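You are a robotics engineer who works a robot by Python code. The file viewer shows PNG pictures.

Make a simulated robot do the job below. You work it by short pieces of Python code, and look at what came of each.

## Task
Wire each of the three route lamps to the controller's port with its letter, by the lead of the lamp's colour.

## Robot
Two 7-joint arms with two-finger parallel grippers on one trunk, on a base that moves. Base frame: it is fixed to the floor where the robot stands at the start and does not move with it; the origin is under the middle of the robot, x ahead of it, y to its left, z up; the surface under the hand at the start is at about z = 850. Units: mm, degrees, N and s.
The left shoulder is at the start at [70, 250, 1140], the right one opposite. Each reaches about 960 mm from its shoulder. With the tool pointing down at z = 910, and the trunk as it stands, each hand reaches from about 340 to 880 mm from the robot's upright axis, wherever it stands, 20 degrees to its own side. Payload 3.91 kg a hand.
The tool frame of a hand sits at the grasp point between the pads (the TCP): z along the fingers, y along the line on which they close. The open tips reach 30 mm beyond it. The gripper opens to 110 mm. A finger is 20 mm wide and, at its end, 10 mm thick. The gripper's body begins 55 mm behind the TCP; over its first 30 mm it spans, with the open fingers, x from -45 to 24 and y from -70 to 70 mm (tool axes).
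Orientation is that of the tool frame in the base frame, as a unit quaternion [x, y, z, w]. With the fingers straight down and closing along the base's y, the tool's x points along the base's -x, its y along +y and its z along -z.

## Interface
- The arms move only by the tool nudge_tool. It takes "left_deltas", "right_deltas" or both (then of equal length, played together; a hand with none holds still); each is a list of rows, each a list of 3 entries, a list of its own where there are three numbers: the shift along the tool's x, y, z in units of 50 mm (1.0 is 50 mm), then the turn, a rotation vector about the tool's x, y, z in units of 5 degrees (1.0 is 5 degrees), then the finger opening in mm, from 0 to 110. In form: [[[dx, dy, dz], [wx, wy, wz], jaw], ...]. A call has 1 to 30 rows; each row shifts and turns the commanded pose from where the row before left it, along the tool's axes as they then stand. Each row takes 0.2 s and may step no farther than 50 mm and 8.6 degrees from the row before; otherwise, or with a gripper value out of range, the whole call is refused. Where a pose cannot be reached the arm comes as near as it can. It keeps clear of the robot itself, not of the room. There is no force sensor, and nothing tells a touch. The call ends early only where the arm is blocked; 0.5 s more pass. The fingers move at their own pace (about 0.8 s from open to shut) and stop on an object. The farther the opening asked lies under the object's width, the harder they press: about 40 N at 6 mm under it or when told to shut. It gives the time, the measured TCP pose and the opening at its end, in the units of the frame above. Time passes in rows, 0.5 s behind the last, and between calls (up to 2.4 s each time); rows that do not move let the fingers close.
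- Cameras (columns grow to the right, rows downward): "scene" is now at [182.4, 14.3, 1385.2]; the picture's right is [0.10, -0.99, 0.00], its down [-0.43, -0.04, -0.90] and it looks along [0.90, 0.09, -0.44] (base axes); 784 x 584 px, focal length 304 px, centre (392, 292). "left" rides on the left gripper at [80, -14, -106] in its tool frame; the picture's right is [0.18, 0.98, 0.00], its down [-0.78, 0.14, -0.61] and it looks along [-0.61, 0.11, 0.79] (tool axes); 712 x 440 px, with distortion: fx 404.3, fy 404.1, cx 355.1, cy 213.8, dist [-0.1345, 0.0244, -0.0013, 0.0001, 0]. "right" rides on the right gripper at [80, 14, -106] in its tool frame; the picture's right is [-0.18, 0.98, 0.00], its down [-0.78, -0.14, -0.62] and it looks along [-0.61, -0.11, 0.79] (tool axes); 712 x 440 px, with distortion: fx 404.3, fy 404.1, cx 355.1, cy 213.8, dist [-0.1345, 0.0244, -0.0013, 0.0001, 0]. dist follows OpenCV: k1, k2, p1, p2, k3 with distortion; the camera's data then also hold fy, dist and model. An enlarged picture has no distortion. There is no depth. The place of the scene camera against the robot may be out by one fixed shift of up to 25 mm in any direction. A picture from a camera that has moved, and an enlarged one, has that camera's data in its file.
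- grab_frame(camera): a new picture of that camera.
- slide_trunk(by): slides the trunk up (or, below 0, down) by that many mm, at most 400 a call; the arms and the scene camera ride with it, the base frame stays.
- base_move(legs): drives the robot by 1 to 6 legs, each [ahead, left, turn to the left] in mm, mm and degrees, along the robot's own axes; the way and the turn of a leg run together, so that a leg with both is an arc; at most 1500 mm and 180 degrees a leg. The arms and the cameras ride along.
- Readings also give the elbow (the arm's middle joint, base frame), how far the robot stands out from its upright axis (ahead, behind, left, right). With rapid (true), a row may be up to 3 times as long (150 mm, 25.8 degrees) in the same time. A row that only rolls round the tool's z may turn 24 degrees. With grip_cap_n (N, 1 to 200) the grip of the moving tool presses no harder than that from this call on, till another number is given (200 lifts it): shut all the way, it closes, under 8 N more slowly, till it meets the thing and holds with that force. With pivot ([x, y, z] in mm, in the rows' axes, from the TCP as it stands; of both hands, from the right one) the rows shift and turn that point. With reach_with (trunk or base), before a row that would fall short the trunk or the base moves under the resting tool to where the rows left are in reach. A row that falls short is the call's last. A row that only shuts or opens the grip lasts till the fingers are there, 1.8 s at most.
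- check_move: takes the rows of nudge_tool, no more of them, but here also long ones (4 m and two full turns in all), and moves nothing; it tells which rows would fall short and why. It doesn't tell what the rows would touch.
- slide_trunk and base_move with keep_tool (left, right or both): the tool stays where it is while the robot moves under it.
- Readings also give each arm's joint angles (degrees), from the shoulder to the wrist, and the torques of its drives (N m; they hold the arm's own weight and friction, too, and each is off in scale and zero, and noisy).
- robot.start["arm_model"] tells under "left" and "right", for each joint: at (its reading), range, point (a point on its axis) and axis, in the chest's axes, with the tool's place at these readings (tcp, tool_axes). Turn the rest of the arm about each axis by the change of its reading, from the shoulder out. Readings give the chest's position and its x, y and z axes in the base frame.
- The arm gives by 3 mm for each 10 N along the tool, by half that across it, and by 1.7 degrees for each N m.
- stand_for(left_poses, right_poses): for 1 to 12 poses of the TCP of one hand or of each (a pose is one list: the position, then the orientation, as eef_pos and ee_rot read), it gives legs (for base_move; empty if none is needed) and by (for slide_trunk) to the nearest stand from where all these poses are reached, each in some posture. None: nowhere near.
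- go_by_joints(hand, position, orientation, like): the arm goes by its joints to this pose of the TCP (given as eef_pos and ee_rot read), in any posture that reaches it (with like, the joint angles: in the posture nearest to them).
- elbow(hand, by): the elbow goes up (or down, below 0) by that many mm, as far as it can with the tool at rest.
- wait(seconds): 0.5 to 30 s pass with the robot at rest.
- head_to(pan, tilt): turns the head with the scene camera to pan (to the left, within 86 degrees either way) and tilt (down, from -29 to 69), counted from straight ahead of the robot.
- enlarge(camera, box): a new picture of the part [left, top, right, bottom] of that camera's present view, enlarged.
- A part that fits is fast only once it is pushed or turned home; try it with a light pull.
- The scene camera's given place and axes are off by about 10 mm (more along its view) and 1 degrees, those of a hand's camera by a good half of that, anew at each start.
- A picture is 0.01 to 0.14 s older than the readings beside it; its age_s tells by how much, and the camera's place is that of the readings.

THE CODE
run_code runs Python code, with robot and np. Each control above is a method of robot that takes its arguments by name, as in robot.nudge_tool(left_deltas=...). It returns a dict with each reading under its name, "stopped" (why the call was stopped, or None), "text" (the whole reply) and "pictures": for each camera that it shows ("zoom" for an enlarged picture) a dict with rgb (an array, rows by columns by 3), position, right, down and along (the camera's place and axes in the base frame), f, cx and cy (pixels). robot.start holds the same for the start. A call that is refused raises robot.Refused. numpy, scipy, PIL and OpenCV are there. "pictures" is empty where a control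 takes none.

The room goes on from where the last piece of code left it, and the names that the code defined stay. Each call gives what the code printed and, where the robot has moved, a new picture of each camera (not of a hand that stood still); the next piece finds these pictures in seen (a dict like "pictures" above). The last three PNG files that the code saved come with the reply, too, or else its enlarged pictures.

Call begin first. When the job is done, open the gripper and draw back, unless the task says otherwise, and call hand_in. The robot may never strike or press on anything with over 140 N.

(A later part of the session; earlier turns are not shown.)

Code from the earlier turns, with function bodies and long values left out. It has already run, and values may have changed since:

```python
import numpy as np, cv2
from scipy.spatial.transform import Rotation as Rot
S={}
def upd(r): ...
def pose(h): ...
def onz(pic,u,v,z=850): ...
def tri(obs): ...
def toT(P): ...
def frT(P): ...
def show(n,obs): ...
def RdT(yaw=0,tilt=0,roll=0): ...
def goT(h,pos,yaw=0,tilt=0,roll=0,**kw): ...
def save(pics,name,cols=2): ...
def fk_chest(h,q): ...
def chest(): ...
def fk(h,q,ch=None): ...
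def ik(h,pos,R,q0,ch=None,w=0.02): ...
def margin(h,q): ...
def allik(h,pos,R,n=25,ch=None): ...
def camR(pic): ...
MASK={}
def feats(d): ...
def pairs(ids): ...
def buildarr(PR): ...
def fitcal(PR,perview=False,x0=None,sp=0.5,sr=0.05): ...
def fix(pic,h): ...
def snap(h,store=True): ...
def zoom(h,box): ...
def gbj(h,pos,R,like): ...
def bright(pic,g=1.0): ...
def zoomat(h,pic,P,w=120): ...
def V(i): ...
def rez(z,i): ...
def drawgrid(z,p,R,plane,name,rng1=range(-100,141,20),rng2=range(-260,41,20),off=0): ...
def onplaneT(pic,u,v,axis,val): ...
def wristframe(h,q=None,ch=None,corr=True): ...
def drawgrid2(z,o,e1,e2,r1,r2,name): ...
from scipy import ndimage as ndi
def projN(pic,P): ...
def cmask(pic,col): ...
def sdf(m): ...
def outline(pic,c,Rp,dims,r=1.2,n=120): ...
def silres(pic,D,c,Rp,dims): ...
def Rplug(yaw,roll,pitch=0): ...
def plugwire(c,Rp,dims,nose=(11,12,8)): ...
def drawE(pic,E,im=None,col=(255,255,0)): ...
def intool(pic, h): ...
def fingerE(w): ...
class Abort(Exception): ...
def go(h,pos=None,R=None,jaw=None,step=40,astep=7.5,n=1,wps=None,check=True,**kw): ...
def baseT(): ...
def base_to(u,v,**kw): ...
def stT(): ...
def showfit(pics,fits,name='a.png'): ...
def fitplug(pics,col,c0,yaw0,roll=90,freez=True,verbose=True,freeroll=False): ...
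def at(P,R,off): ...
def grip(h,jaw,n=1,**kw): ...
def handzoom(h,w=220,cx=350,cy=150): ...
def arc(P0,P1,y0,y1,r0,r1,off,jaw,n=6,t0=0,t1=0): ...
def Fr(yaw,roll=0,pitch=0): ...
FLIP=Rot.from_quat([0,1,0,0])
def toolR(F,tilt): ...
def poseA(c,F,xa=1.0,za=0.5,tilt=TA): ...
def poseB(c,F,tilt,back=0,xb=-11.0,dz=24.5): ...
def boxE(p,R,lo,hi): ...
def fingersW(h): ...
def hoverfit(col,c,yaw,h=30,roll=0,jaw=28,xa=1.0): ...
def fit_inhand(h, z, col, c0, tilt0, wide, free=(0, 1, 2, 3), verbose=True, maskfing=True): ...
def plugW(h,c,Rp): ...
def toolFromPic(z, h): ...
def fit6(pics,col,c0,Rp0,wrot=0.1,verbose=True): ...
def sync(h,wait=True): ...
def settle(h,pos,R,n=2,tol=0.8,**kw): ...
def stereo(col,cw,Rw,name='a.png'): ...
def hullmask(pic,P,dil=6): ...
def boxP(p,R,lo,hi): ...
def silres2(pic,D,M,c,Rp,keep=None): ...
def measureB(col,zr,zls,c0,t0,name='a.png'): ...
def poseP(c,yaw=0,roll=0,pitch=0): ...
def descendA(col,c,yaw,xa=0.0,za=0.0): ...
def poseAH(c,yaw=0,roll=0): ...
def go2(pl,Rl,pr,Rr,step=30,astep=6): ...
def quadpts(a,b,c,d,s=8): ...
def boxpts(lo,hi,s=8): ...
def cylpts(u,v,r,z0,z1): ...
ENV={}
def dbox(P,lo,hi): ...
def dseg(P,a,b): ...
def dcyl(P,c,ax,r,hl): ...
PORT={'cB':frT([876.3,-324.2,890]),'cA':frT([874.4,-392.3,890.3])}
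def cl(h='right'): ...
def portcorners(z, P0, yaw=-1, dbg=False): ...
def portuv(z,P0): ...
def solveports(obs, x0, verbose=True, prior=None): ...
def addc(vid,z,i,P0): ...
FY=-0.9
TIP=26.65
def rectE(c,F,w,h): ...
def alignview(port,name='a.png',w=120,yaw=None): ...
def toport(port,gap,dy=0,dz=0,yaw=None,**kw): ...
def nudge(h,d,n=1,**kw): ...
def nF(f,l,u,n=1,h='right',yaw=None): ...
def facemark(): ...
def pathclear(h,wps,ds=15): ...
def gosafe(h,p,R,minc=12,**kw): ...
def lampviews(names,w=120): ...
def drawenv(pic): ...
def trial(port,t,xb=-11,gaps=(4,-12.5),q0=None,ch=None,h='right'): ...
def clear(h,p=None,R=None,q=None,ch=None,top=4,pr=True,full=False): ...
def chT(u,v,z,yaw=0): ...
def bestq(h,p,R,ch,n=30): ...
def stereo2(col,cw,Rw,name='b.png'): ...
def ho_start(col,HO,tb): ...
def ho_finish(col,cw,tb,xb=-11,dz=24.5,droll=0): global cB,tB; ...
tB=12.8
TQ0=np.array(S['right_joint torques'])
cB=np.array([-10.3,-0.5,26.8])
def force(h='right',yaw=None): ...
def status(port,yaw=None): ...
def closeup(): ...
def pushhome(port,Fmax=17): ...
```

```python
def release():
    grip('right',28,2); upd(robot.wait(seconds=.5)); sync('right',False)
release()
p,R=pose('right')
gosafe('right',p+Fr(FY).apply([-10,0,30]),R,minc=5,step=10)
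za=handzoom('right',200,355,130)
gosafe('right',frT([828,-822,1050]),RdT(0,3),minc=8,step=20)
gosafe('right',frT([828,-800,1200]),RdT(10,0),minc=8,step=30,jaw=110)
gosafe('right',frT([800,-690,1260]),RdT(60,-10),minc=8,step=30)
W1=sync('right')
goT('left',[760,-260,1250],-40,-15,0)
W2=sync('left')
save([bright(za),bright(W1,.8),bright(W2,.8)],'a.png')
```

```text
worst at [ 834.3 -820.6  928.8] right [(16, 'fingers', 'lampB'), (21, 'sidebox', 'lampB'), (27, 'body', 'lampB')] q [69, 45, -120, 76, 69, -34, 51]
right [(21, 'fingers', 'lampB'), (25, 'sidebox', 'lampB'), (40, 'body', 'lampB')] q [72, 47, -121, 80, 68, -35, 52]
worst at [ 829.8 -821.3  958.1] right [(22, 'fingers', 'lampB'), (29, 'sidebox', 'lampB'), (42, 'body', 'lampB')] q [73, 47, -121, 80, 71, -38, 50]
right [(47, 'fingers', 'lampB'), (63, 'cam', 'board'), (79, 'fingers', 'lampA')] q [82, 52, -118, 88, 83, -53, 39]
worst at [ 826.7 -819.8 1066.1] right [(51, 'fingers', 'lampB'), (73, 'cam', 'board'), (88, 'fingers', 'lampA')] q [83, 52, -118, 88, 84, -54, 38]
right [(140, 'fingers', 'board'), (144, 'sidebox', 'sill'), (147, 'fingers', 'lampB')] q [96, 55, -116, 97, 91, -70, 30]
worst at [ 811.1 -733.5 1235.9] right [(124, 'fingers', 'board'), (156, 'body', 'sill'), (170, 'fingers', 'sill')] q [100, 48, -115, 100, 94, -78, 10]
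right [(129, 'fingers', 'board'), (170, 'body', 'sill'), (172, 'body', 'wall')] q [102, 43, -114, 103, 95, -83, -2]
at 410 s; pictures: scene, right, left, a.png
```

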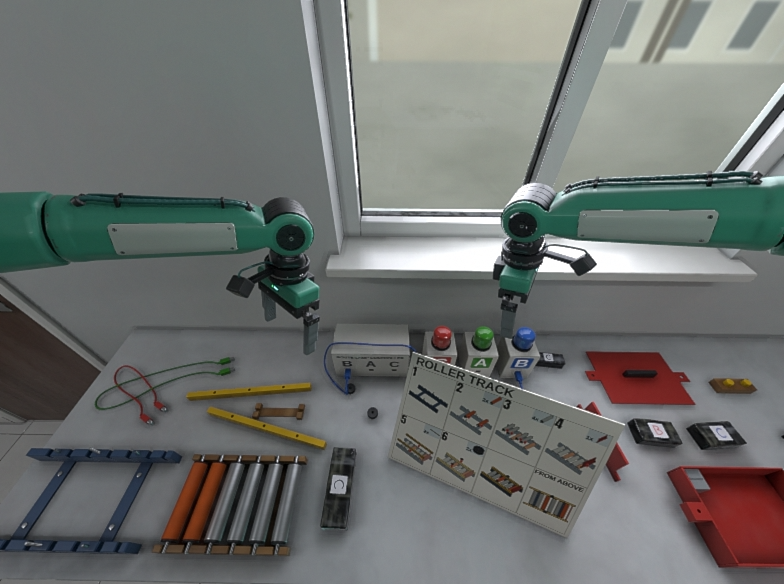

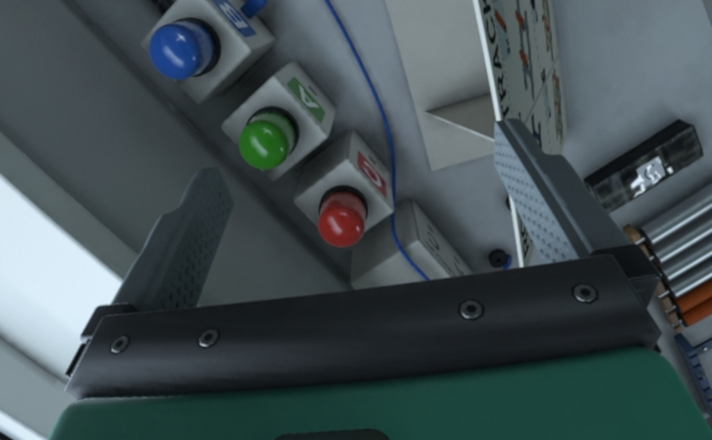

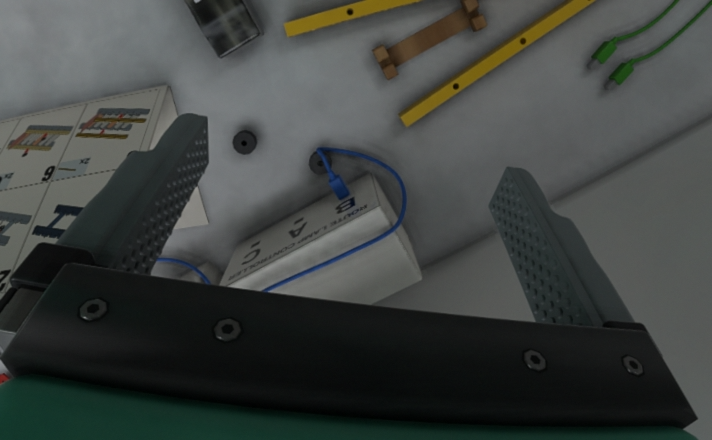

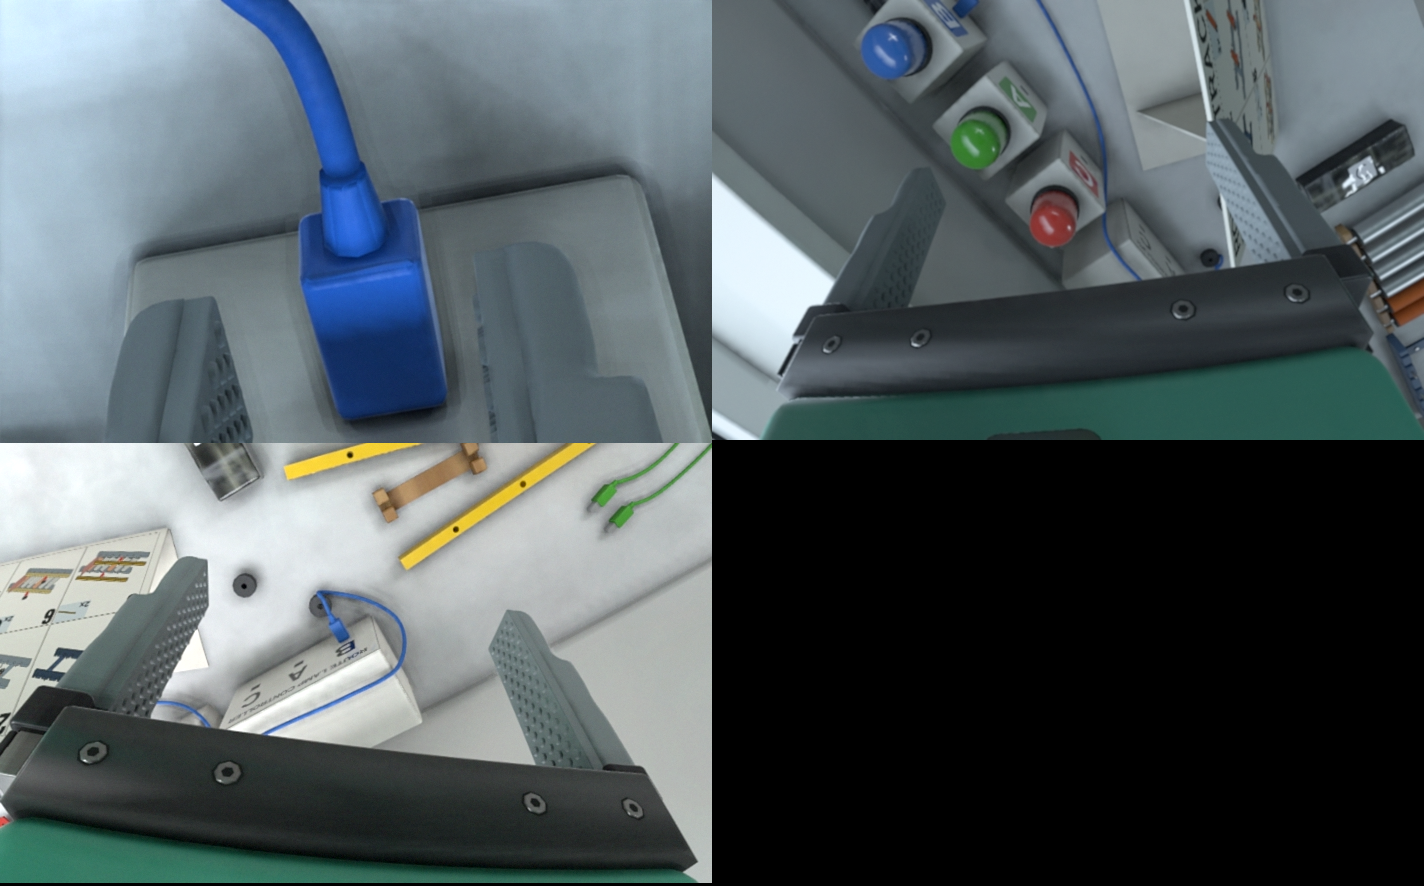

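```python
goT('right',[760,-750,1330],10,0)
gosafe('left',frT([885,-395,1060]),RdT(-90,-10),jaw=40)
pic=sync('left')
m=cmask(pic,'blue')&(MASK['left']>0)
from scipy.ndimage import label
vv,uu=np.nonzero(m)
P=np.array([toT(onz(pic,u+.5,v+.5,974)) for u,v in zip(uu[::5],vv[::5])])
for v0 in range(-320,-520,-20):
    s=abs(P[:,1]-v0)<3
    if s.any(): print(v0,np.percentile(P[s,0],[10,50,90]))
stT()
```

```text
worst at [ 885. -395. 1060.] left [(45, 'body', 'sill'), (58, 'fingers', 'ctl'), (72, 'body', 'board')] q [78, 8, -111, 64, 83, -73, -29]
left [(47, 'body', 'sill'), (57, 'fingers', 'ctl'), (70, 'body', 'board')] q [78, 9, -111, 66, 82, -73, -28]
-340 [899.7 901.7 903.6]
-360 [899.  900.8 902.6]
-380 [897.4 899.4 901.3]
-400 [896.  897.4 898.8]
-420 [894.1 895.9 897.7]
-440 [893.2 894.9 896.9]
-460 [892.6 894.5 896.3]
-480 [893.7 895.4 897.2]
-500 [894.7 894.7 894.7]
left [ 883.  -397.  1058.4] yaw,tilt,roll [-89.8  -9.9  -0.1] w 39.9 q [78.0, 9.0, -110.5, 66.1, 82.5, -73.2, -27.9] elbow [ 694.6 -148.8 1408.4]
right [ 759.9 -749.  1329. ] yaw,tilt,roll [10.3  0.1 -0. ] w 109.3 q [111.3, 59.0, -112.6, 114.2, 97.8, -81.8, 42.0] elbow [  512.9 -1027.1  1569.9]
base (array([ 233.8, -440. ]), 10.1) chest z 1496.5 clock 414.8
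at 415 s; pictures: scene, right, left
```

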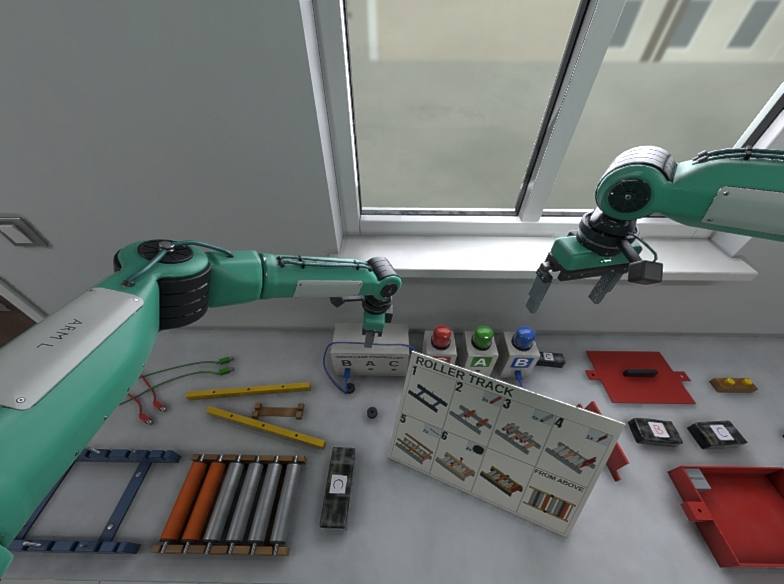

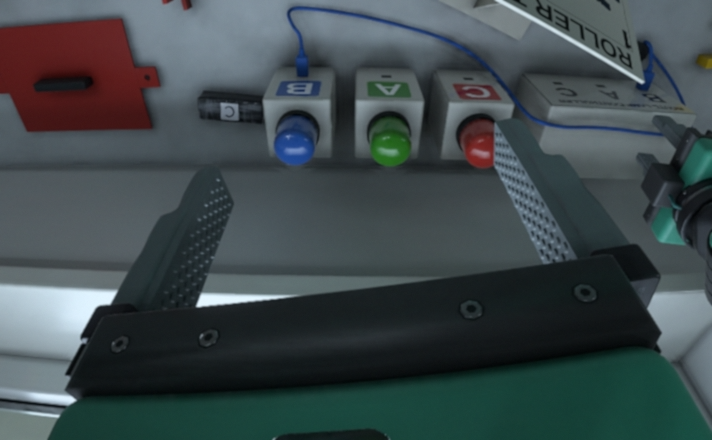

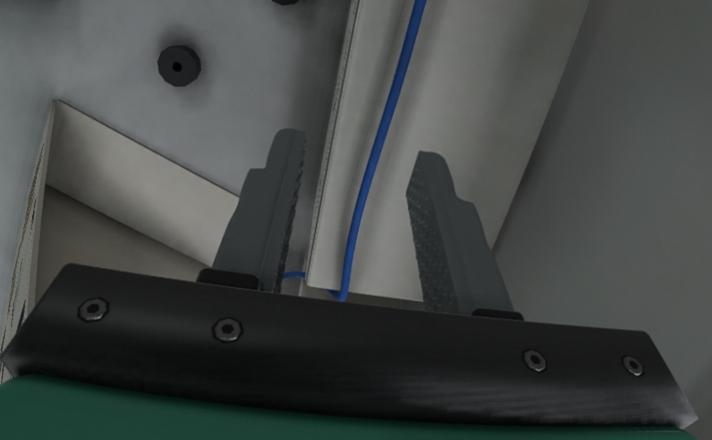

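```python
R=RdT(-93,0)
gosafe('left',frT([897.5,-400,1025]),R,jaw=26)
print(settle('left',frT([897.5,-400,1002.3]),R,step=8,n=1))
print('width',grip('left',0,4,grip_cap_n=12))
gosafe('left',frT([890,-400,1025]),R,step=10,minc=5)
za=handzoom('left',260)
gosafe('left',frT([815,-395,1010]),R,step=15,minc=5)
v1=robot.grab_frame(camera='scene')['pictures']['scene']
gosafe('left',frT([800,-385,925]),R,step=15,minc=5)
save([bright(za),v1],'a.png'); stT()
```

```text
worst at [ 897.5 -400.  1025. ] left [(24, 'fingers', 'ctl'), (37, 'body', 'sill'), (53, 'wrist', 'sill')] q [73, 10, -107, 61, 85, -64, -39]
left [(25, 'fingers', 'ctl'), (36, 'body', 'sill'), (53, 'wrist', 'sill')] q [73, 11, -107, 62, 84, -65, -38]
[0.2 0.6 1.3]
width 4.4
worst at [ 890. -400. 1025.] left [(24, 'fingers', 'ctl'), (44, 'body', 'sill'), (60, 'wrist', 'sill')] q [73, 11, -106, 63, 83, -65, -37]
left [(23, 'fingers', 'ctl'), (46, 'body', 'sill'), (62, 'wrist', 'sill')] q [73, 12, -107, 64, 83, -64, -36]
worst at [ 851.5 -397.8 1016.9] left [(16, 'fingers', 'ctl'), (69, 'sidebox', 'board'), (73, 'body', 'board')] q [73, 14, -109, 71, 80, -63, -31]
left [(37, 'fingers', 'ctl'), (59, 'sidebox', 'board'), (73, 'flange', 'board')] q [73, 17, -110, 79, 77, -62, -24]
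worst at [ 800. -385.  925.] left [(9, 'body', 'ctl'), (51, 'fingers', 'ctl'), (58, 'sidebox', 'ctl')] q [65, 14, -113, 70, 74, -56, -27]
left [(9, 'body', 'ctl'), (50, 'fingers', 'ctl'), (57, 'sidebox', 'ctl')] q [65, 14, -113, 71, 73, -56, -26]
left [ 800.6 -386.3  925.2] yaw,tilt,roll [-93.2  -0.    0. ] w 4.4 q [65.2, 14.2, -112.8, 71.0, 73.0, -56.2, -25.9] elbow [ 659.9 -109.7 1324.6]
right [ 760.3 -749.  1329.2] yaw,tilt,roll [10.3  0.1 -0. ] w 109.3 q [111.1, 58.9, -112.6, 114.0, 97.7, -81.6, 41.9] elbow [  512.9 -1027.1  1569.9]
base (array([ 233.8, -440. ]), 10.1) chest z 1498.7 clock 424.6
at 425 s; pictures: scene, left, a.png
```

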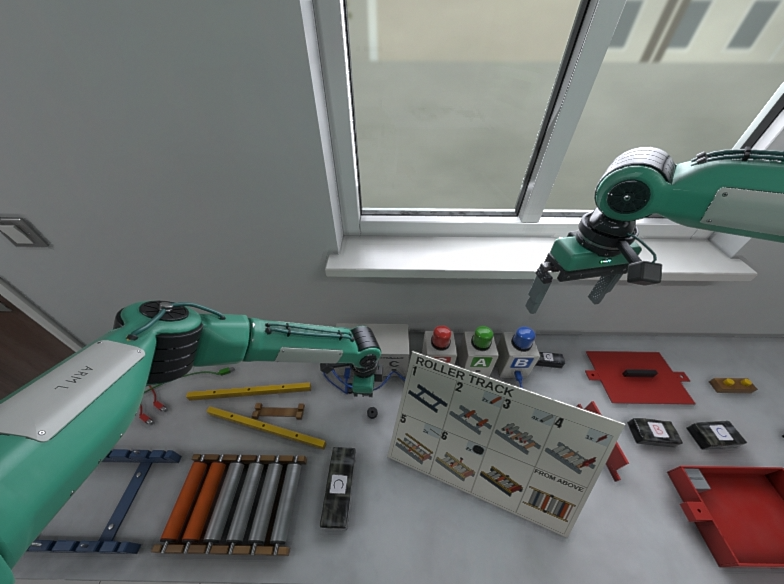

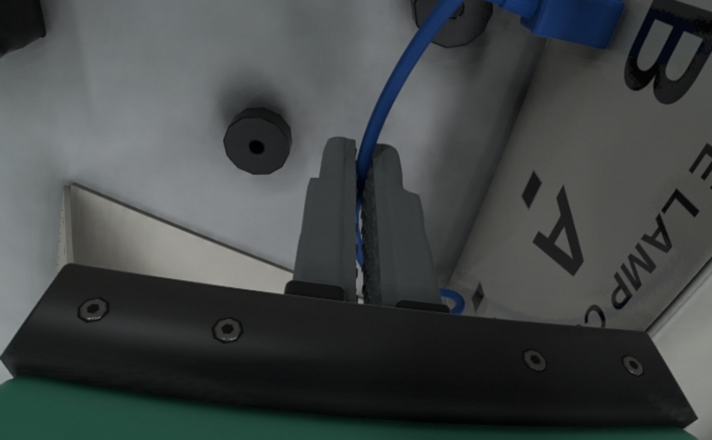

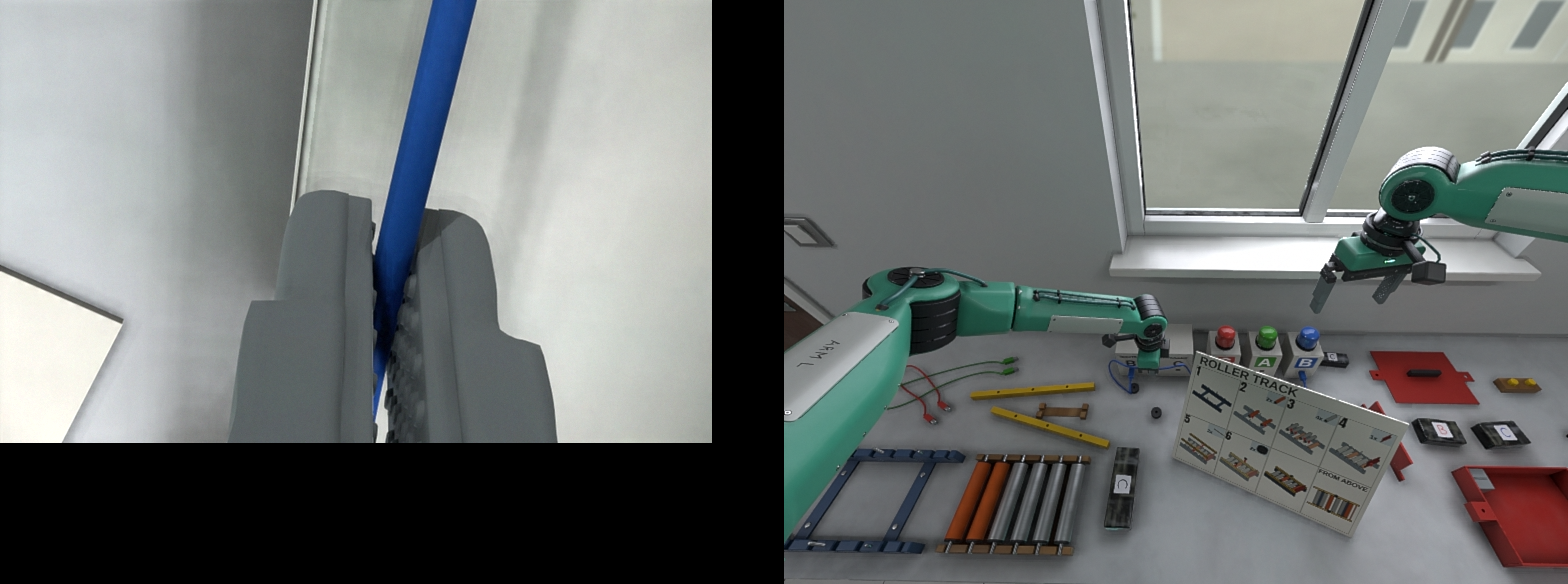

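```python
grip('left',24,2,grip_cap_n=200)
gosafe('left',frT([797,-380,1020]),R,step=20,minc=5)
gosafe('left',frT([790,-300,1150]),RdT(-60,-5),jaw=110)
W2=sync('left')
gosafe('right',frT([800,-690,1260]),RdT(45,-10),step=30)
W1=sync('right')
save([bright(W1,.8),bright(W2,.8)],'a.png')
```

```text
worst at [ 799.7 -385.6  941.1] left [(25, 'body', 'ctl'), (51, 'fingers', 'ctl'), (59, 'sidebox', 'board')] q [66, 15, -112, 73, 74, -57, -26]
left [(57, 'fingers', 'ctl'), (67, 'sidebox', 'board'), (82, 'flange', 'board')] q [74, 20, -112, 85, 75, -62, -21]
worst at [ 795.8 -371.6 1032.6] left [(64, 'fingers', 'ctl'), (76, 'sidebox', 'board'), (91, 'flange', 'board')] q [75, 21, -111, 86, 76, -64, -19]
left [(137, 'body', 'sill'), (160, 'fingers', 'ctl'), (167, 'body', 'board')] q [86, 33, -108, 100, 83, -76, 10]
worst at [ 800. -690. 1260.] right [(129, 'fingers', 'board'), (173, 'body', 'sill'), (176, 'body', 'wall')] q [102, 42, -114, 101, 98, -83, 11]
right [(129, 'fingers', 'board'), (175, 'body', 'sill'), (176, 'body', 'wall')] q [102, 43, -113, 102, 97, -83, 11]
at 431 s; pictures: scene, right, left, a.png
```

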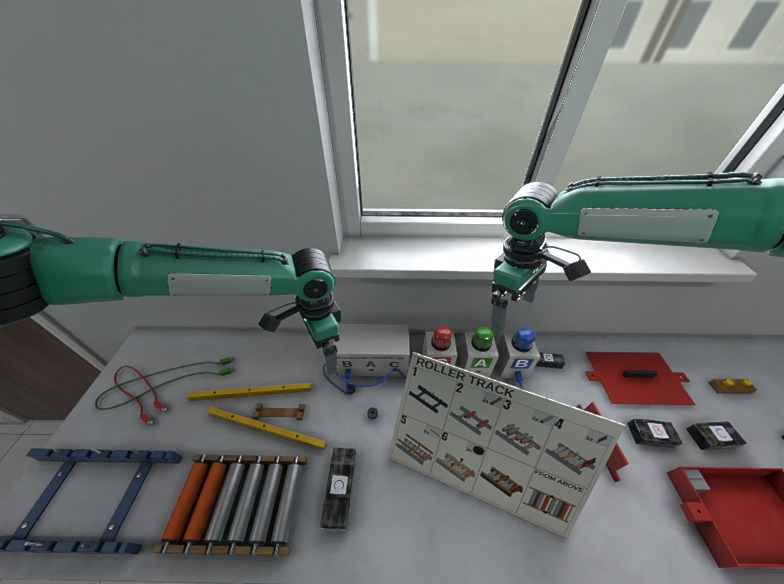

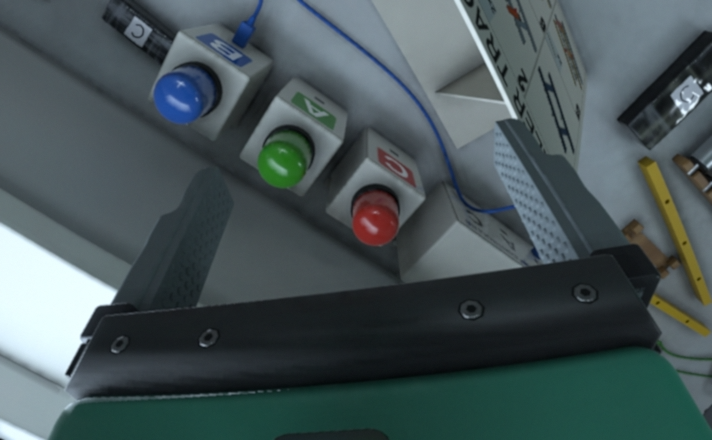

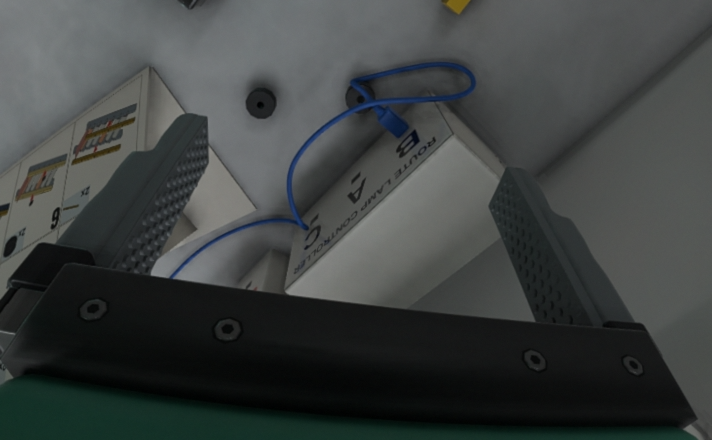

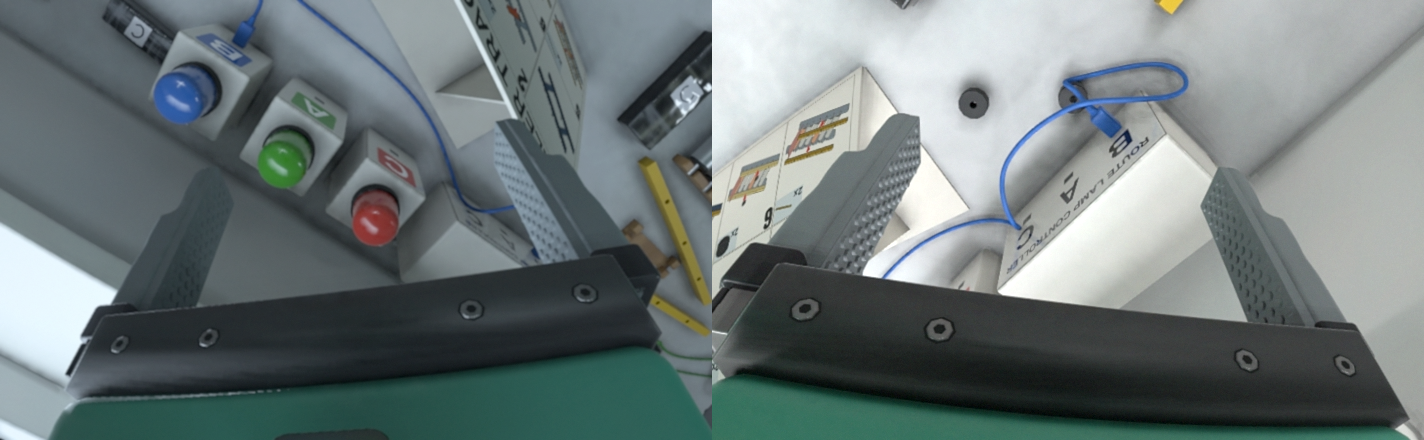

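```python
goT('right',[760,-750,1330],10,0)
gosafe('left',frT([770,-400,1030]),RdT(-15,5)); U1=sync('left')
gosafe('left',frT([800,-370,1040]),RdT(-75,0)); U2=sync('left')
gosafe('left',frT([790,-330,1100]),RdT(-40,0)); U3=sync('left')
def trace(pics,col,lo,hi,s=3):
    g=np.stack(np.meshgrid(*[np.arange(a,b,s) for a,b in zip(lo,hi)],indexing='ij'),-1).reshape(-1,3).astype(float)
    P=frT(g); sc=np.zeros(len(P)); nv=np.zeros(len(P))
    for pic,h in pics:
        D=ndi.distance_transform_edt(~cmask(pic,col)); uv=projN(pic,P).round().astype(int)
        ok=(uv[:,0]>=0)&(uv[:,0]<712)&(uv[:,1]>=0)&(uv[:,1]<440); uv[~ok]=0; ok&=MASK[h][uv[:,1],uv[:,0]]>0
        nv+=ok; sc+=ok&(D[uv[:,1],uv[:,0]]>2)
    return g[(nv>=3)&(sc==0)]
G=trace([(U1,'left'),(U2,'left'),(U3,'left'),(W2,'left')],'blue',[740,-600,851],[876,-230,975])
for v0 in range(-240,-600,-15):
    s=abs(G[:,1]-v0)<4
    if s.any(): print(v0,s.sum(),'u',np.percentile(G[s,0],[5,50,95]),'z',np.percentile(G[s,2],[5,50,95]))
save([bright(u,.8) for u in(U1,U2,U3)],'a.png')
```

```text
worst at [ 770. -400. 1030.] left [(20, 'body', 'board'), (62, 'fingers', 'board'), (69, 'sidebox', 'board')] q [70, 21, -107, 92, 64, -66, 65]
left [(22, 'body', 'board'), (64, 'fingers', 'board'), (71, 'sidebox', 'board')] q [70, 21, -107, 93, 64, -66, 66]
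worst at [ 773.2 -397.5 1030.4] left [(23, 'body', 'board'), (67, 'fingers', 'board'), (69, 'sidebox', 'board')] q [71, 21, -107, 92, 65, -65, 59]
left [(63, 'fingers', 'ctl'), (78, 'sidebox', 'board'), (87, 'body', 'board')] q [77, 22, -111, 88, 77, -64, -3]
worst at [ 797.6 -363.1 1050.5] left [(71, 'fingers', 'ctl'), (84, 'sidebox', 'board'), (90, 'body', 'board')] q [77, 23, -111, 89, 77, -64, 2]
left [(107, 'body', 'board'), (116, 'fingers', 'ctl'), (134, 'sidebox', 'board')] q [80, 30, -108, 97, 77, -68, 32]
-255 90 u [863. 869. 875.] z [851. 863. 878.]
-270 111 u [843.5 851.  860. ] z [851. 869. 893.]
-285 159 u [827. 839. 848.] z [851. 875. 917.]
-300 417 u [812. 830. 866.] z [854. 890. 962.]
-315 1193 u [806. 836. 869.] z [860. 923. 968.]
-330 611 u [809. 851. 872.] z [857. 896. 950.]
-345 114 u [800. 809. 821.] z [901. 929. 966.]
-360 53 u [803. 809. 815.] z [905.  923.  936.2]
-375 40 u [803. 806. 812.] z [908. 923. 935.]
-390 40 u [803.  806.  809.1] z [913.9 926.  935. ]
-405 35 u [806. 809. 812.] z [916.1 926.  935.9]
-420 37 u [812.  815.  818.6] z [919.4 929.  935.6]
-435 44 u [824.  830.  835.5] z [920. 929. 938.]
-450 56 u [839. 848. 857.] z [919.2 926.  935. ]
-465 72 u [815. 860. 869.] z [899.  911.  939.4]
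-480 164 u [821. 854. 875.] z [875.  890.  919.5]
-495 190 u [824.  852.5 875. ] z [855.4 872.  902. ]
-510 121 u [833. 845. 863.] z [851. 863. 881.]
-525 25 u [839. 842. 848.] z [851. 854. 860.]
-540 5 u [806. 806. 809.] z [881.6 887.  890. ]
-555 66 u [803.8 815.  821. ] z [854.  866.  883.2]
-570 73 u [800. 812. 818.] z [851. 863. 881.]
-585 58 u [800.  806.  812.5] z [851. 860. 872.]
at 440 s; pictures: scene, right, left, a.png
```

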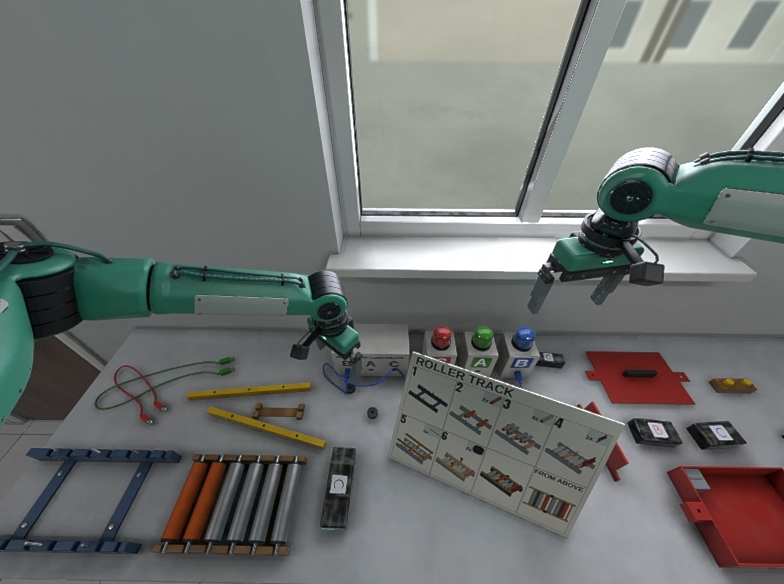

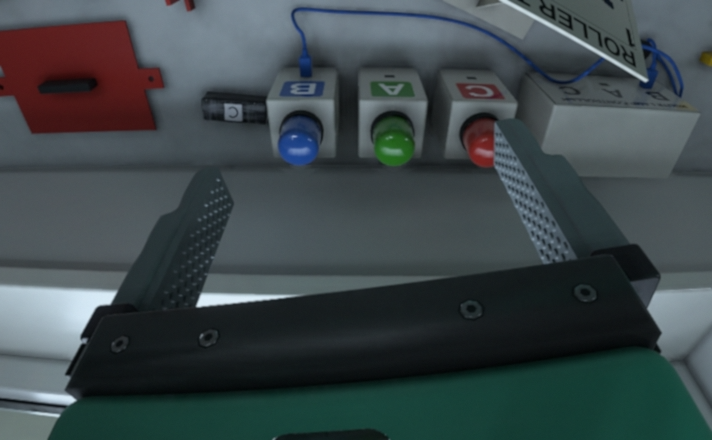

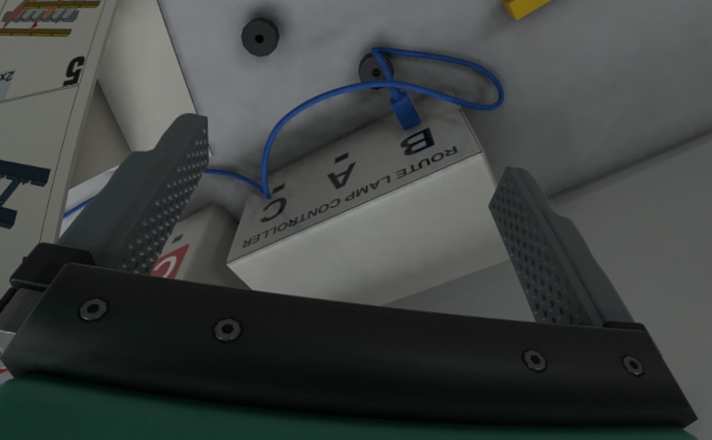

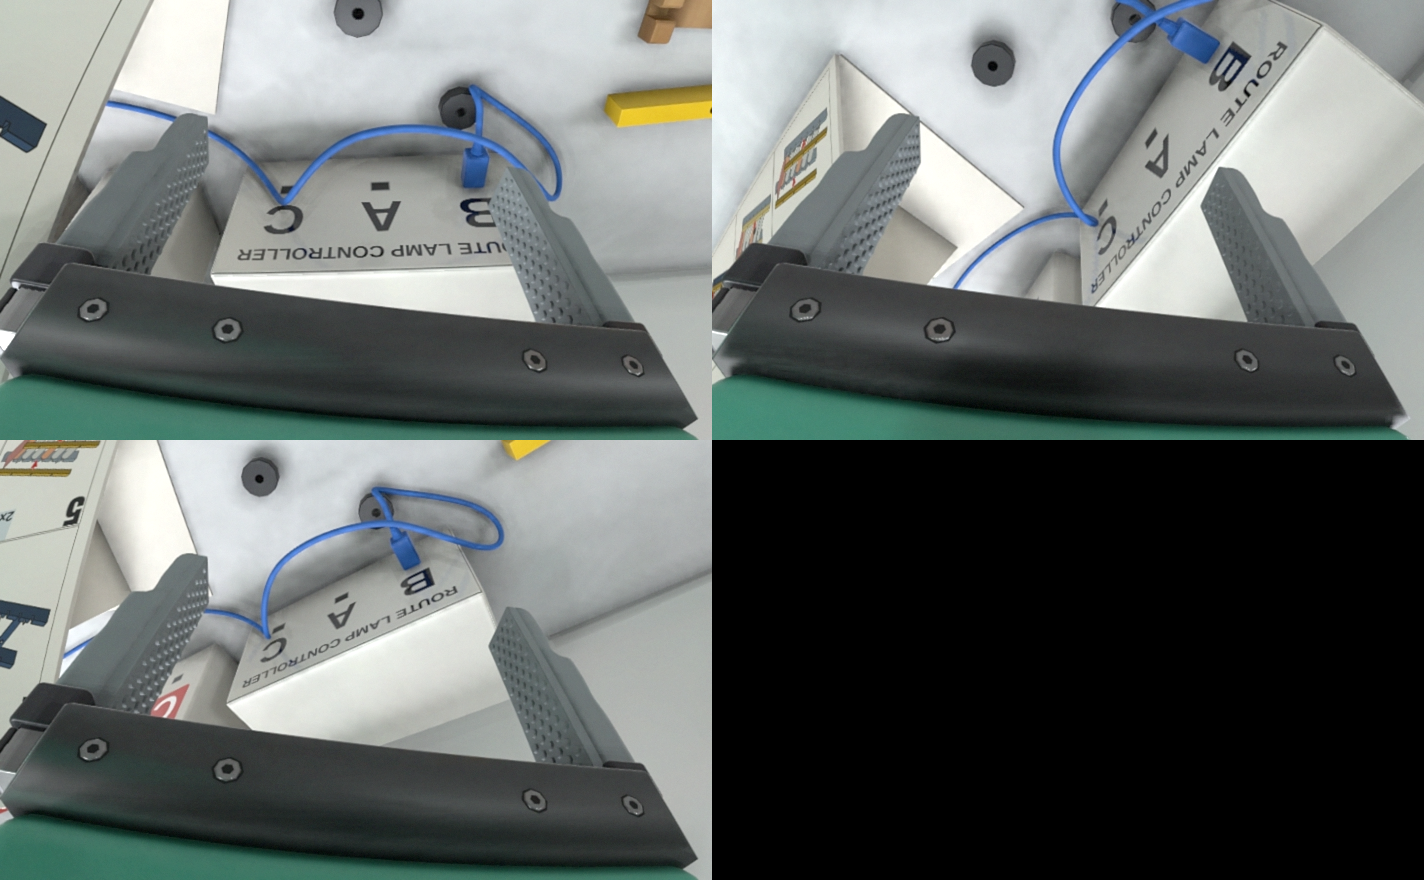

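```python
goT('left',[760,-200,1250],-20,0)
BY=67.7; BR=29.4
RBd=RdT(BY,0,BR); up=-RBd.apply([0,0,1]); print(toT(up))
E0=frT([708.0,-691.5,1116])
goT('right',[760,-720,1260],40,0,15,jaw=40)
go('right',E0+up*70,RBd,step=25)
pic=sync('right')
E=[(frT([787,-498.5,1116]),frT([628,-886,1116])),(frT([787,-498.5,1116]),frT([648,-443.6,851]))]
E=[(a+(b-a)*k/20,a+(b-a)*(k+1)/20) for a,b in E for k in range(20)]
E=[e for e in E if min((e[0]-pic['position'])@pic['along'],(e[1]-pic['position'])@pic['along'])>60]
im1=drawE(pic,E)
go('right',E0+up*40,RBd,step=15)
pic=sync('right'); z=zoomat('right',pic,E0,260)
save([im1,drawE(z,E)],'a.png'); stT()
```

```text
[ 0.5 -0.2  0.9]
left [ 759.5 -197.7 1250.2] yaw,tilt,roll [-20.1   0.1  -0.2] w 110.0 q [94.2, 52.5, -104.3, 114.4, 87.6, -78.6, 42.0] elbow [ 565.2  116.5 1513.6]
right [ 727.6 -698.3 1150.6] yaw,tilt,roll [67.6 -0.1 29.2] w 39.7 q [85.6, 49.1, -111.3, 97.8, 111.6, -77.0, -26.3] elbow [ 578.8 -982.5 1473.9]
base (array([ 233.8, -440. ]), 10.1) chest z 1499.1 clock 447.5
at 447 s; pictures: scene, right, left, a.png
```

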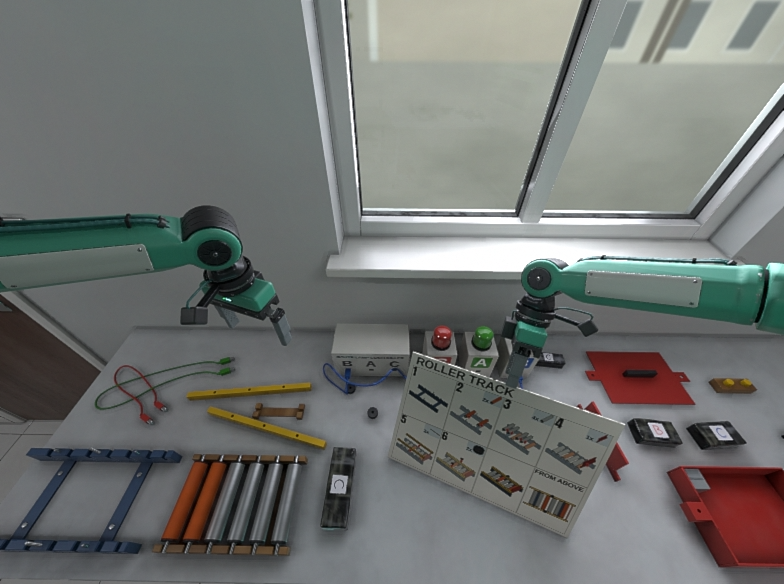

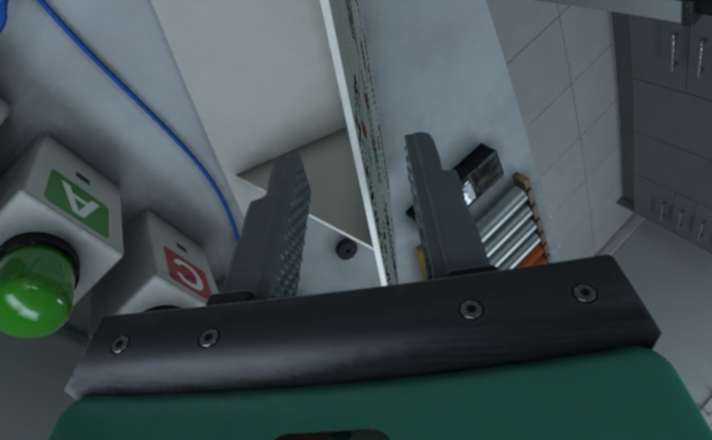

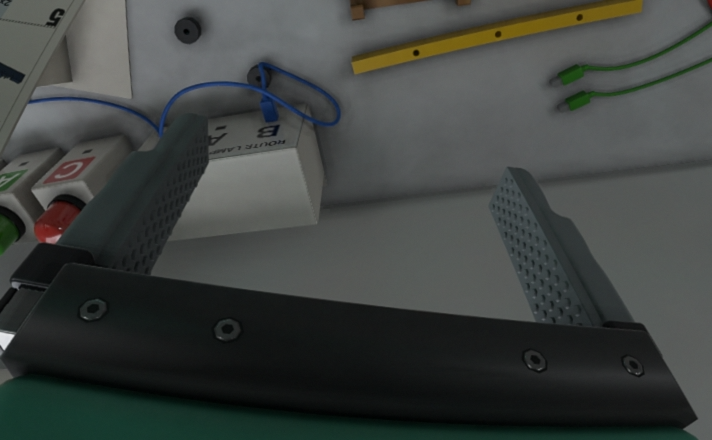

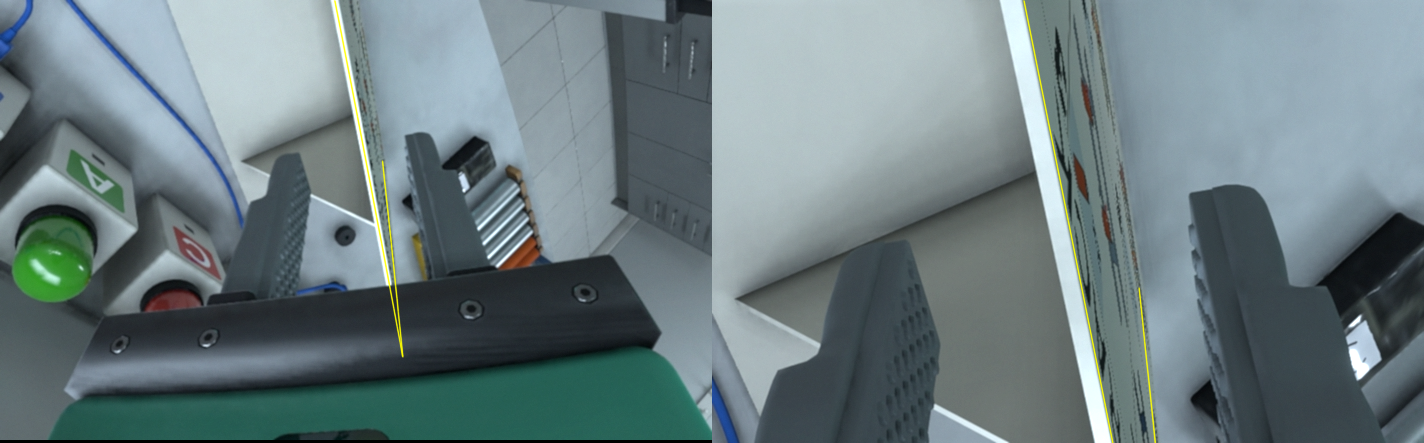

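```python
PG=E0+up*6+RBd.apply([0,-1.6,0])
print(settle('right',PG,RBd,step=10,jaw=24))
print('width',grip('right',0,3,grip_cap_n=25))
pic0=sync('right'); p0,R0=pose('right'); TQ0=np.array(S['right_joint torques'])
s0=zoom('scene',[370,330,640,531])
DN=frT([-0.925,0.379,0])
nudge('right',DN*5,n=3); pic1=sync('right'); print('moved',toT(pose('right')[0]-p0),'F',force(yaw=157.7),np.array(S['right_joint torques'])-TQ0)
s1=zoom('scene',[370,330,640,531])
save([pic0,pic1,s0['rgb'][:440,:712],s1['rgb'][:440,:712]],'a.png')
```

```text
[ 1.1 -1.5 -0.3]
width 2.5
moved [-2.5 -0.4  1.2] F 1.3902915126256121 [-1.4 -0.1 -0.3  1.   0.2 -0.2  0. ]
at 454 s; pictures: scene, right, a.png
```

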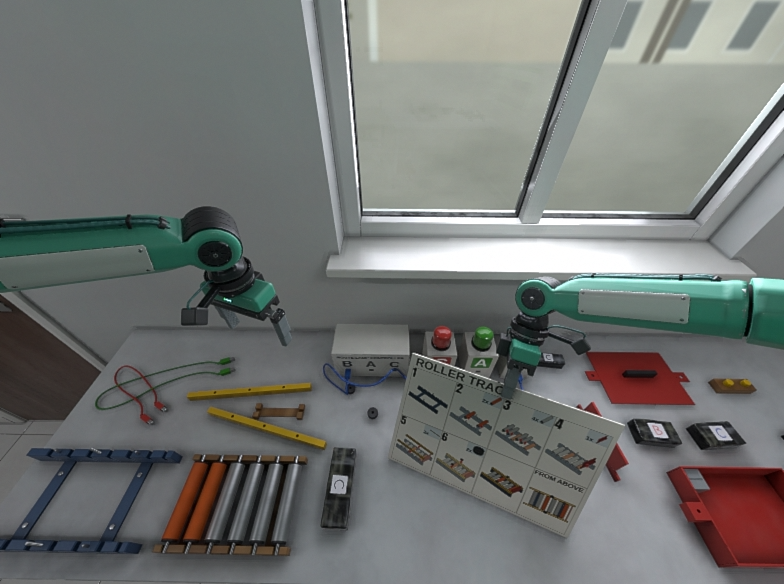

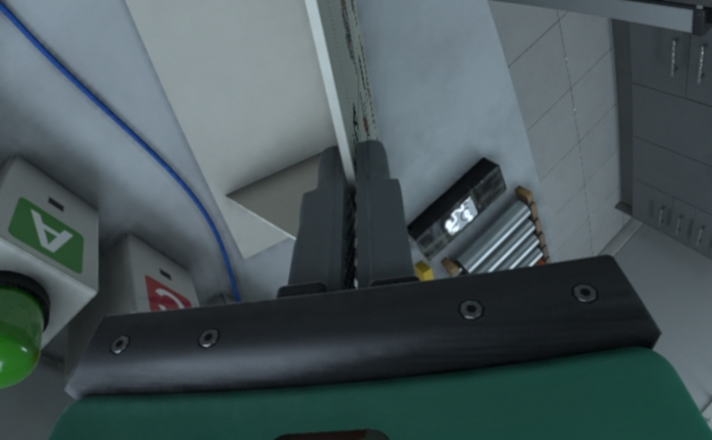

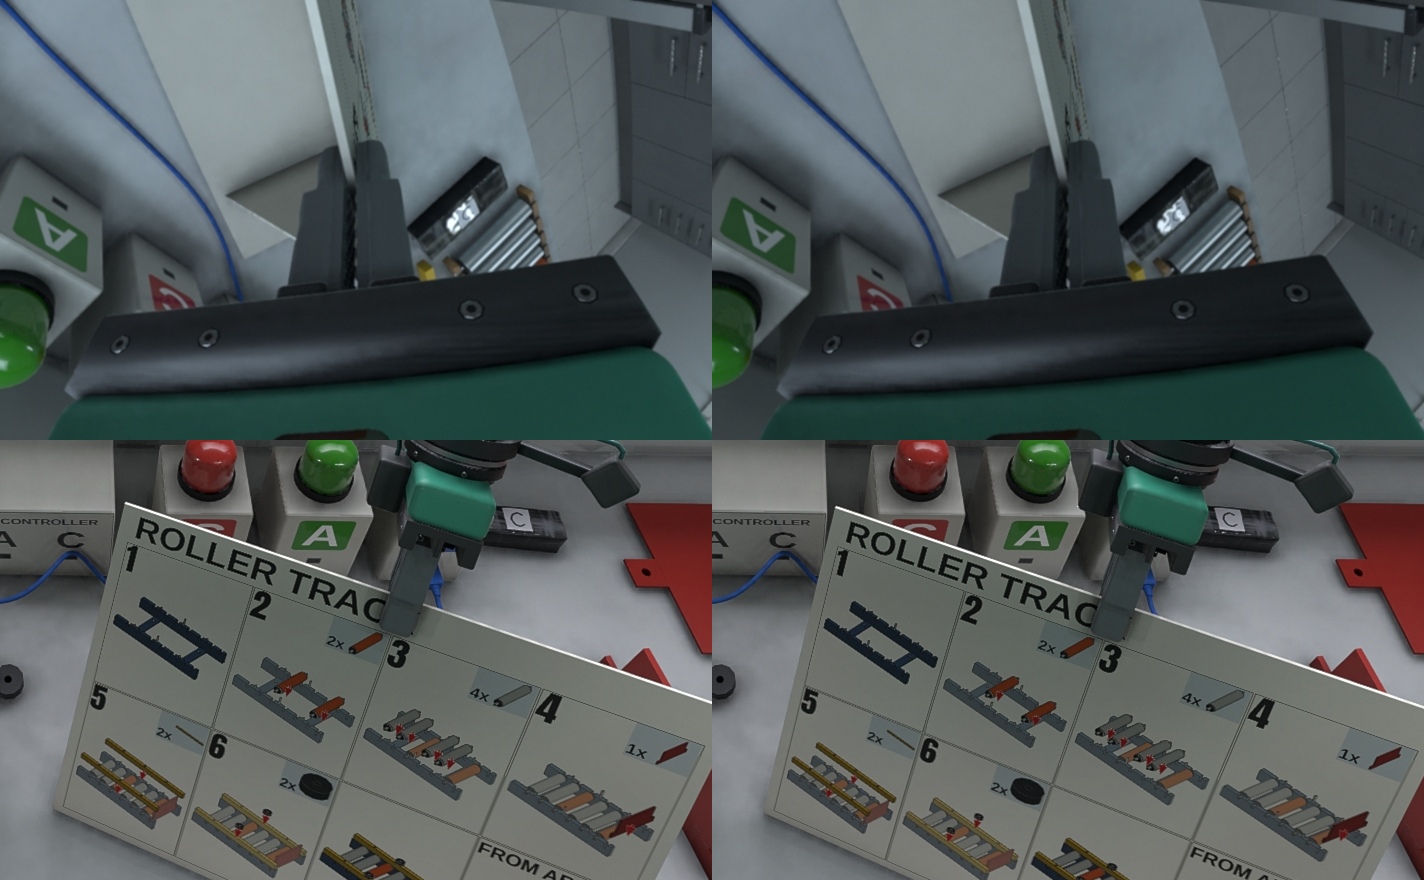

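```python
nudge('right',DN*10+[0,0,0.7],n=4); sync('right'); print('moved',toT(pose('right')[0]-p0),'F',force(yaw=157.7))
nudge('right',DN*24,n=10); sync('right'); print('moved',toT(pose('right')[0]-p0),'F',force(yaw=157.7))
nudge('right',[0,0,-0.7]); 
grip('right',30,2,grip_cap_n=200)
pic=sync('right'); p,R=pose('right'); PG1=p.copy()
go('right',p+up*80,R,step=15)
goT('right',[760,-720,1300],20,-15,0,jaw=110); Q1=sync('right')
gosafe('left',frT([740,-350,1260]),RdT(-70,-15)); Q2=sync('left')
ENV0={k:v.copy() for k,v in ENV.items()}
SH=np.array([-0.925,0.379,0])*37
for k in('board','rib1','rib2'): ENV[k]=ENV0[k]+SH
save([drawenv(Q1),drawenv(Q2),bright(Q1,.8),bright(Q2,.8)],'a.png')
```

```text
moved [-13.2   2.2   0.9] F 1.2414663850527177
moved [-35.6  12.8   0.7] F 1.3157895653519343
worst at [ 740. -350. 1260.] left [(188, 'fingers', 'board'), (215, 'body', 'sill'), (215, 'sidebox', 'board')] q [96, 25, -104, 106, 94, -92, 10]
left [(186, 'fingers', 'board'), (213, 'sidebox', 'board'), (214, 'body', 'sill')] q [95, 25, -104, 106, 94, -92, 11]
at 467 s; pictures: scene, right, left, a.png
```

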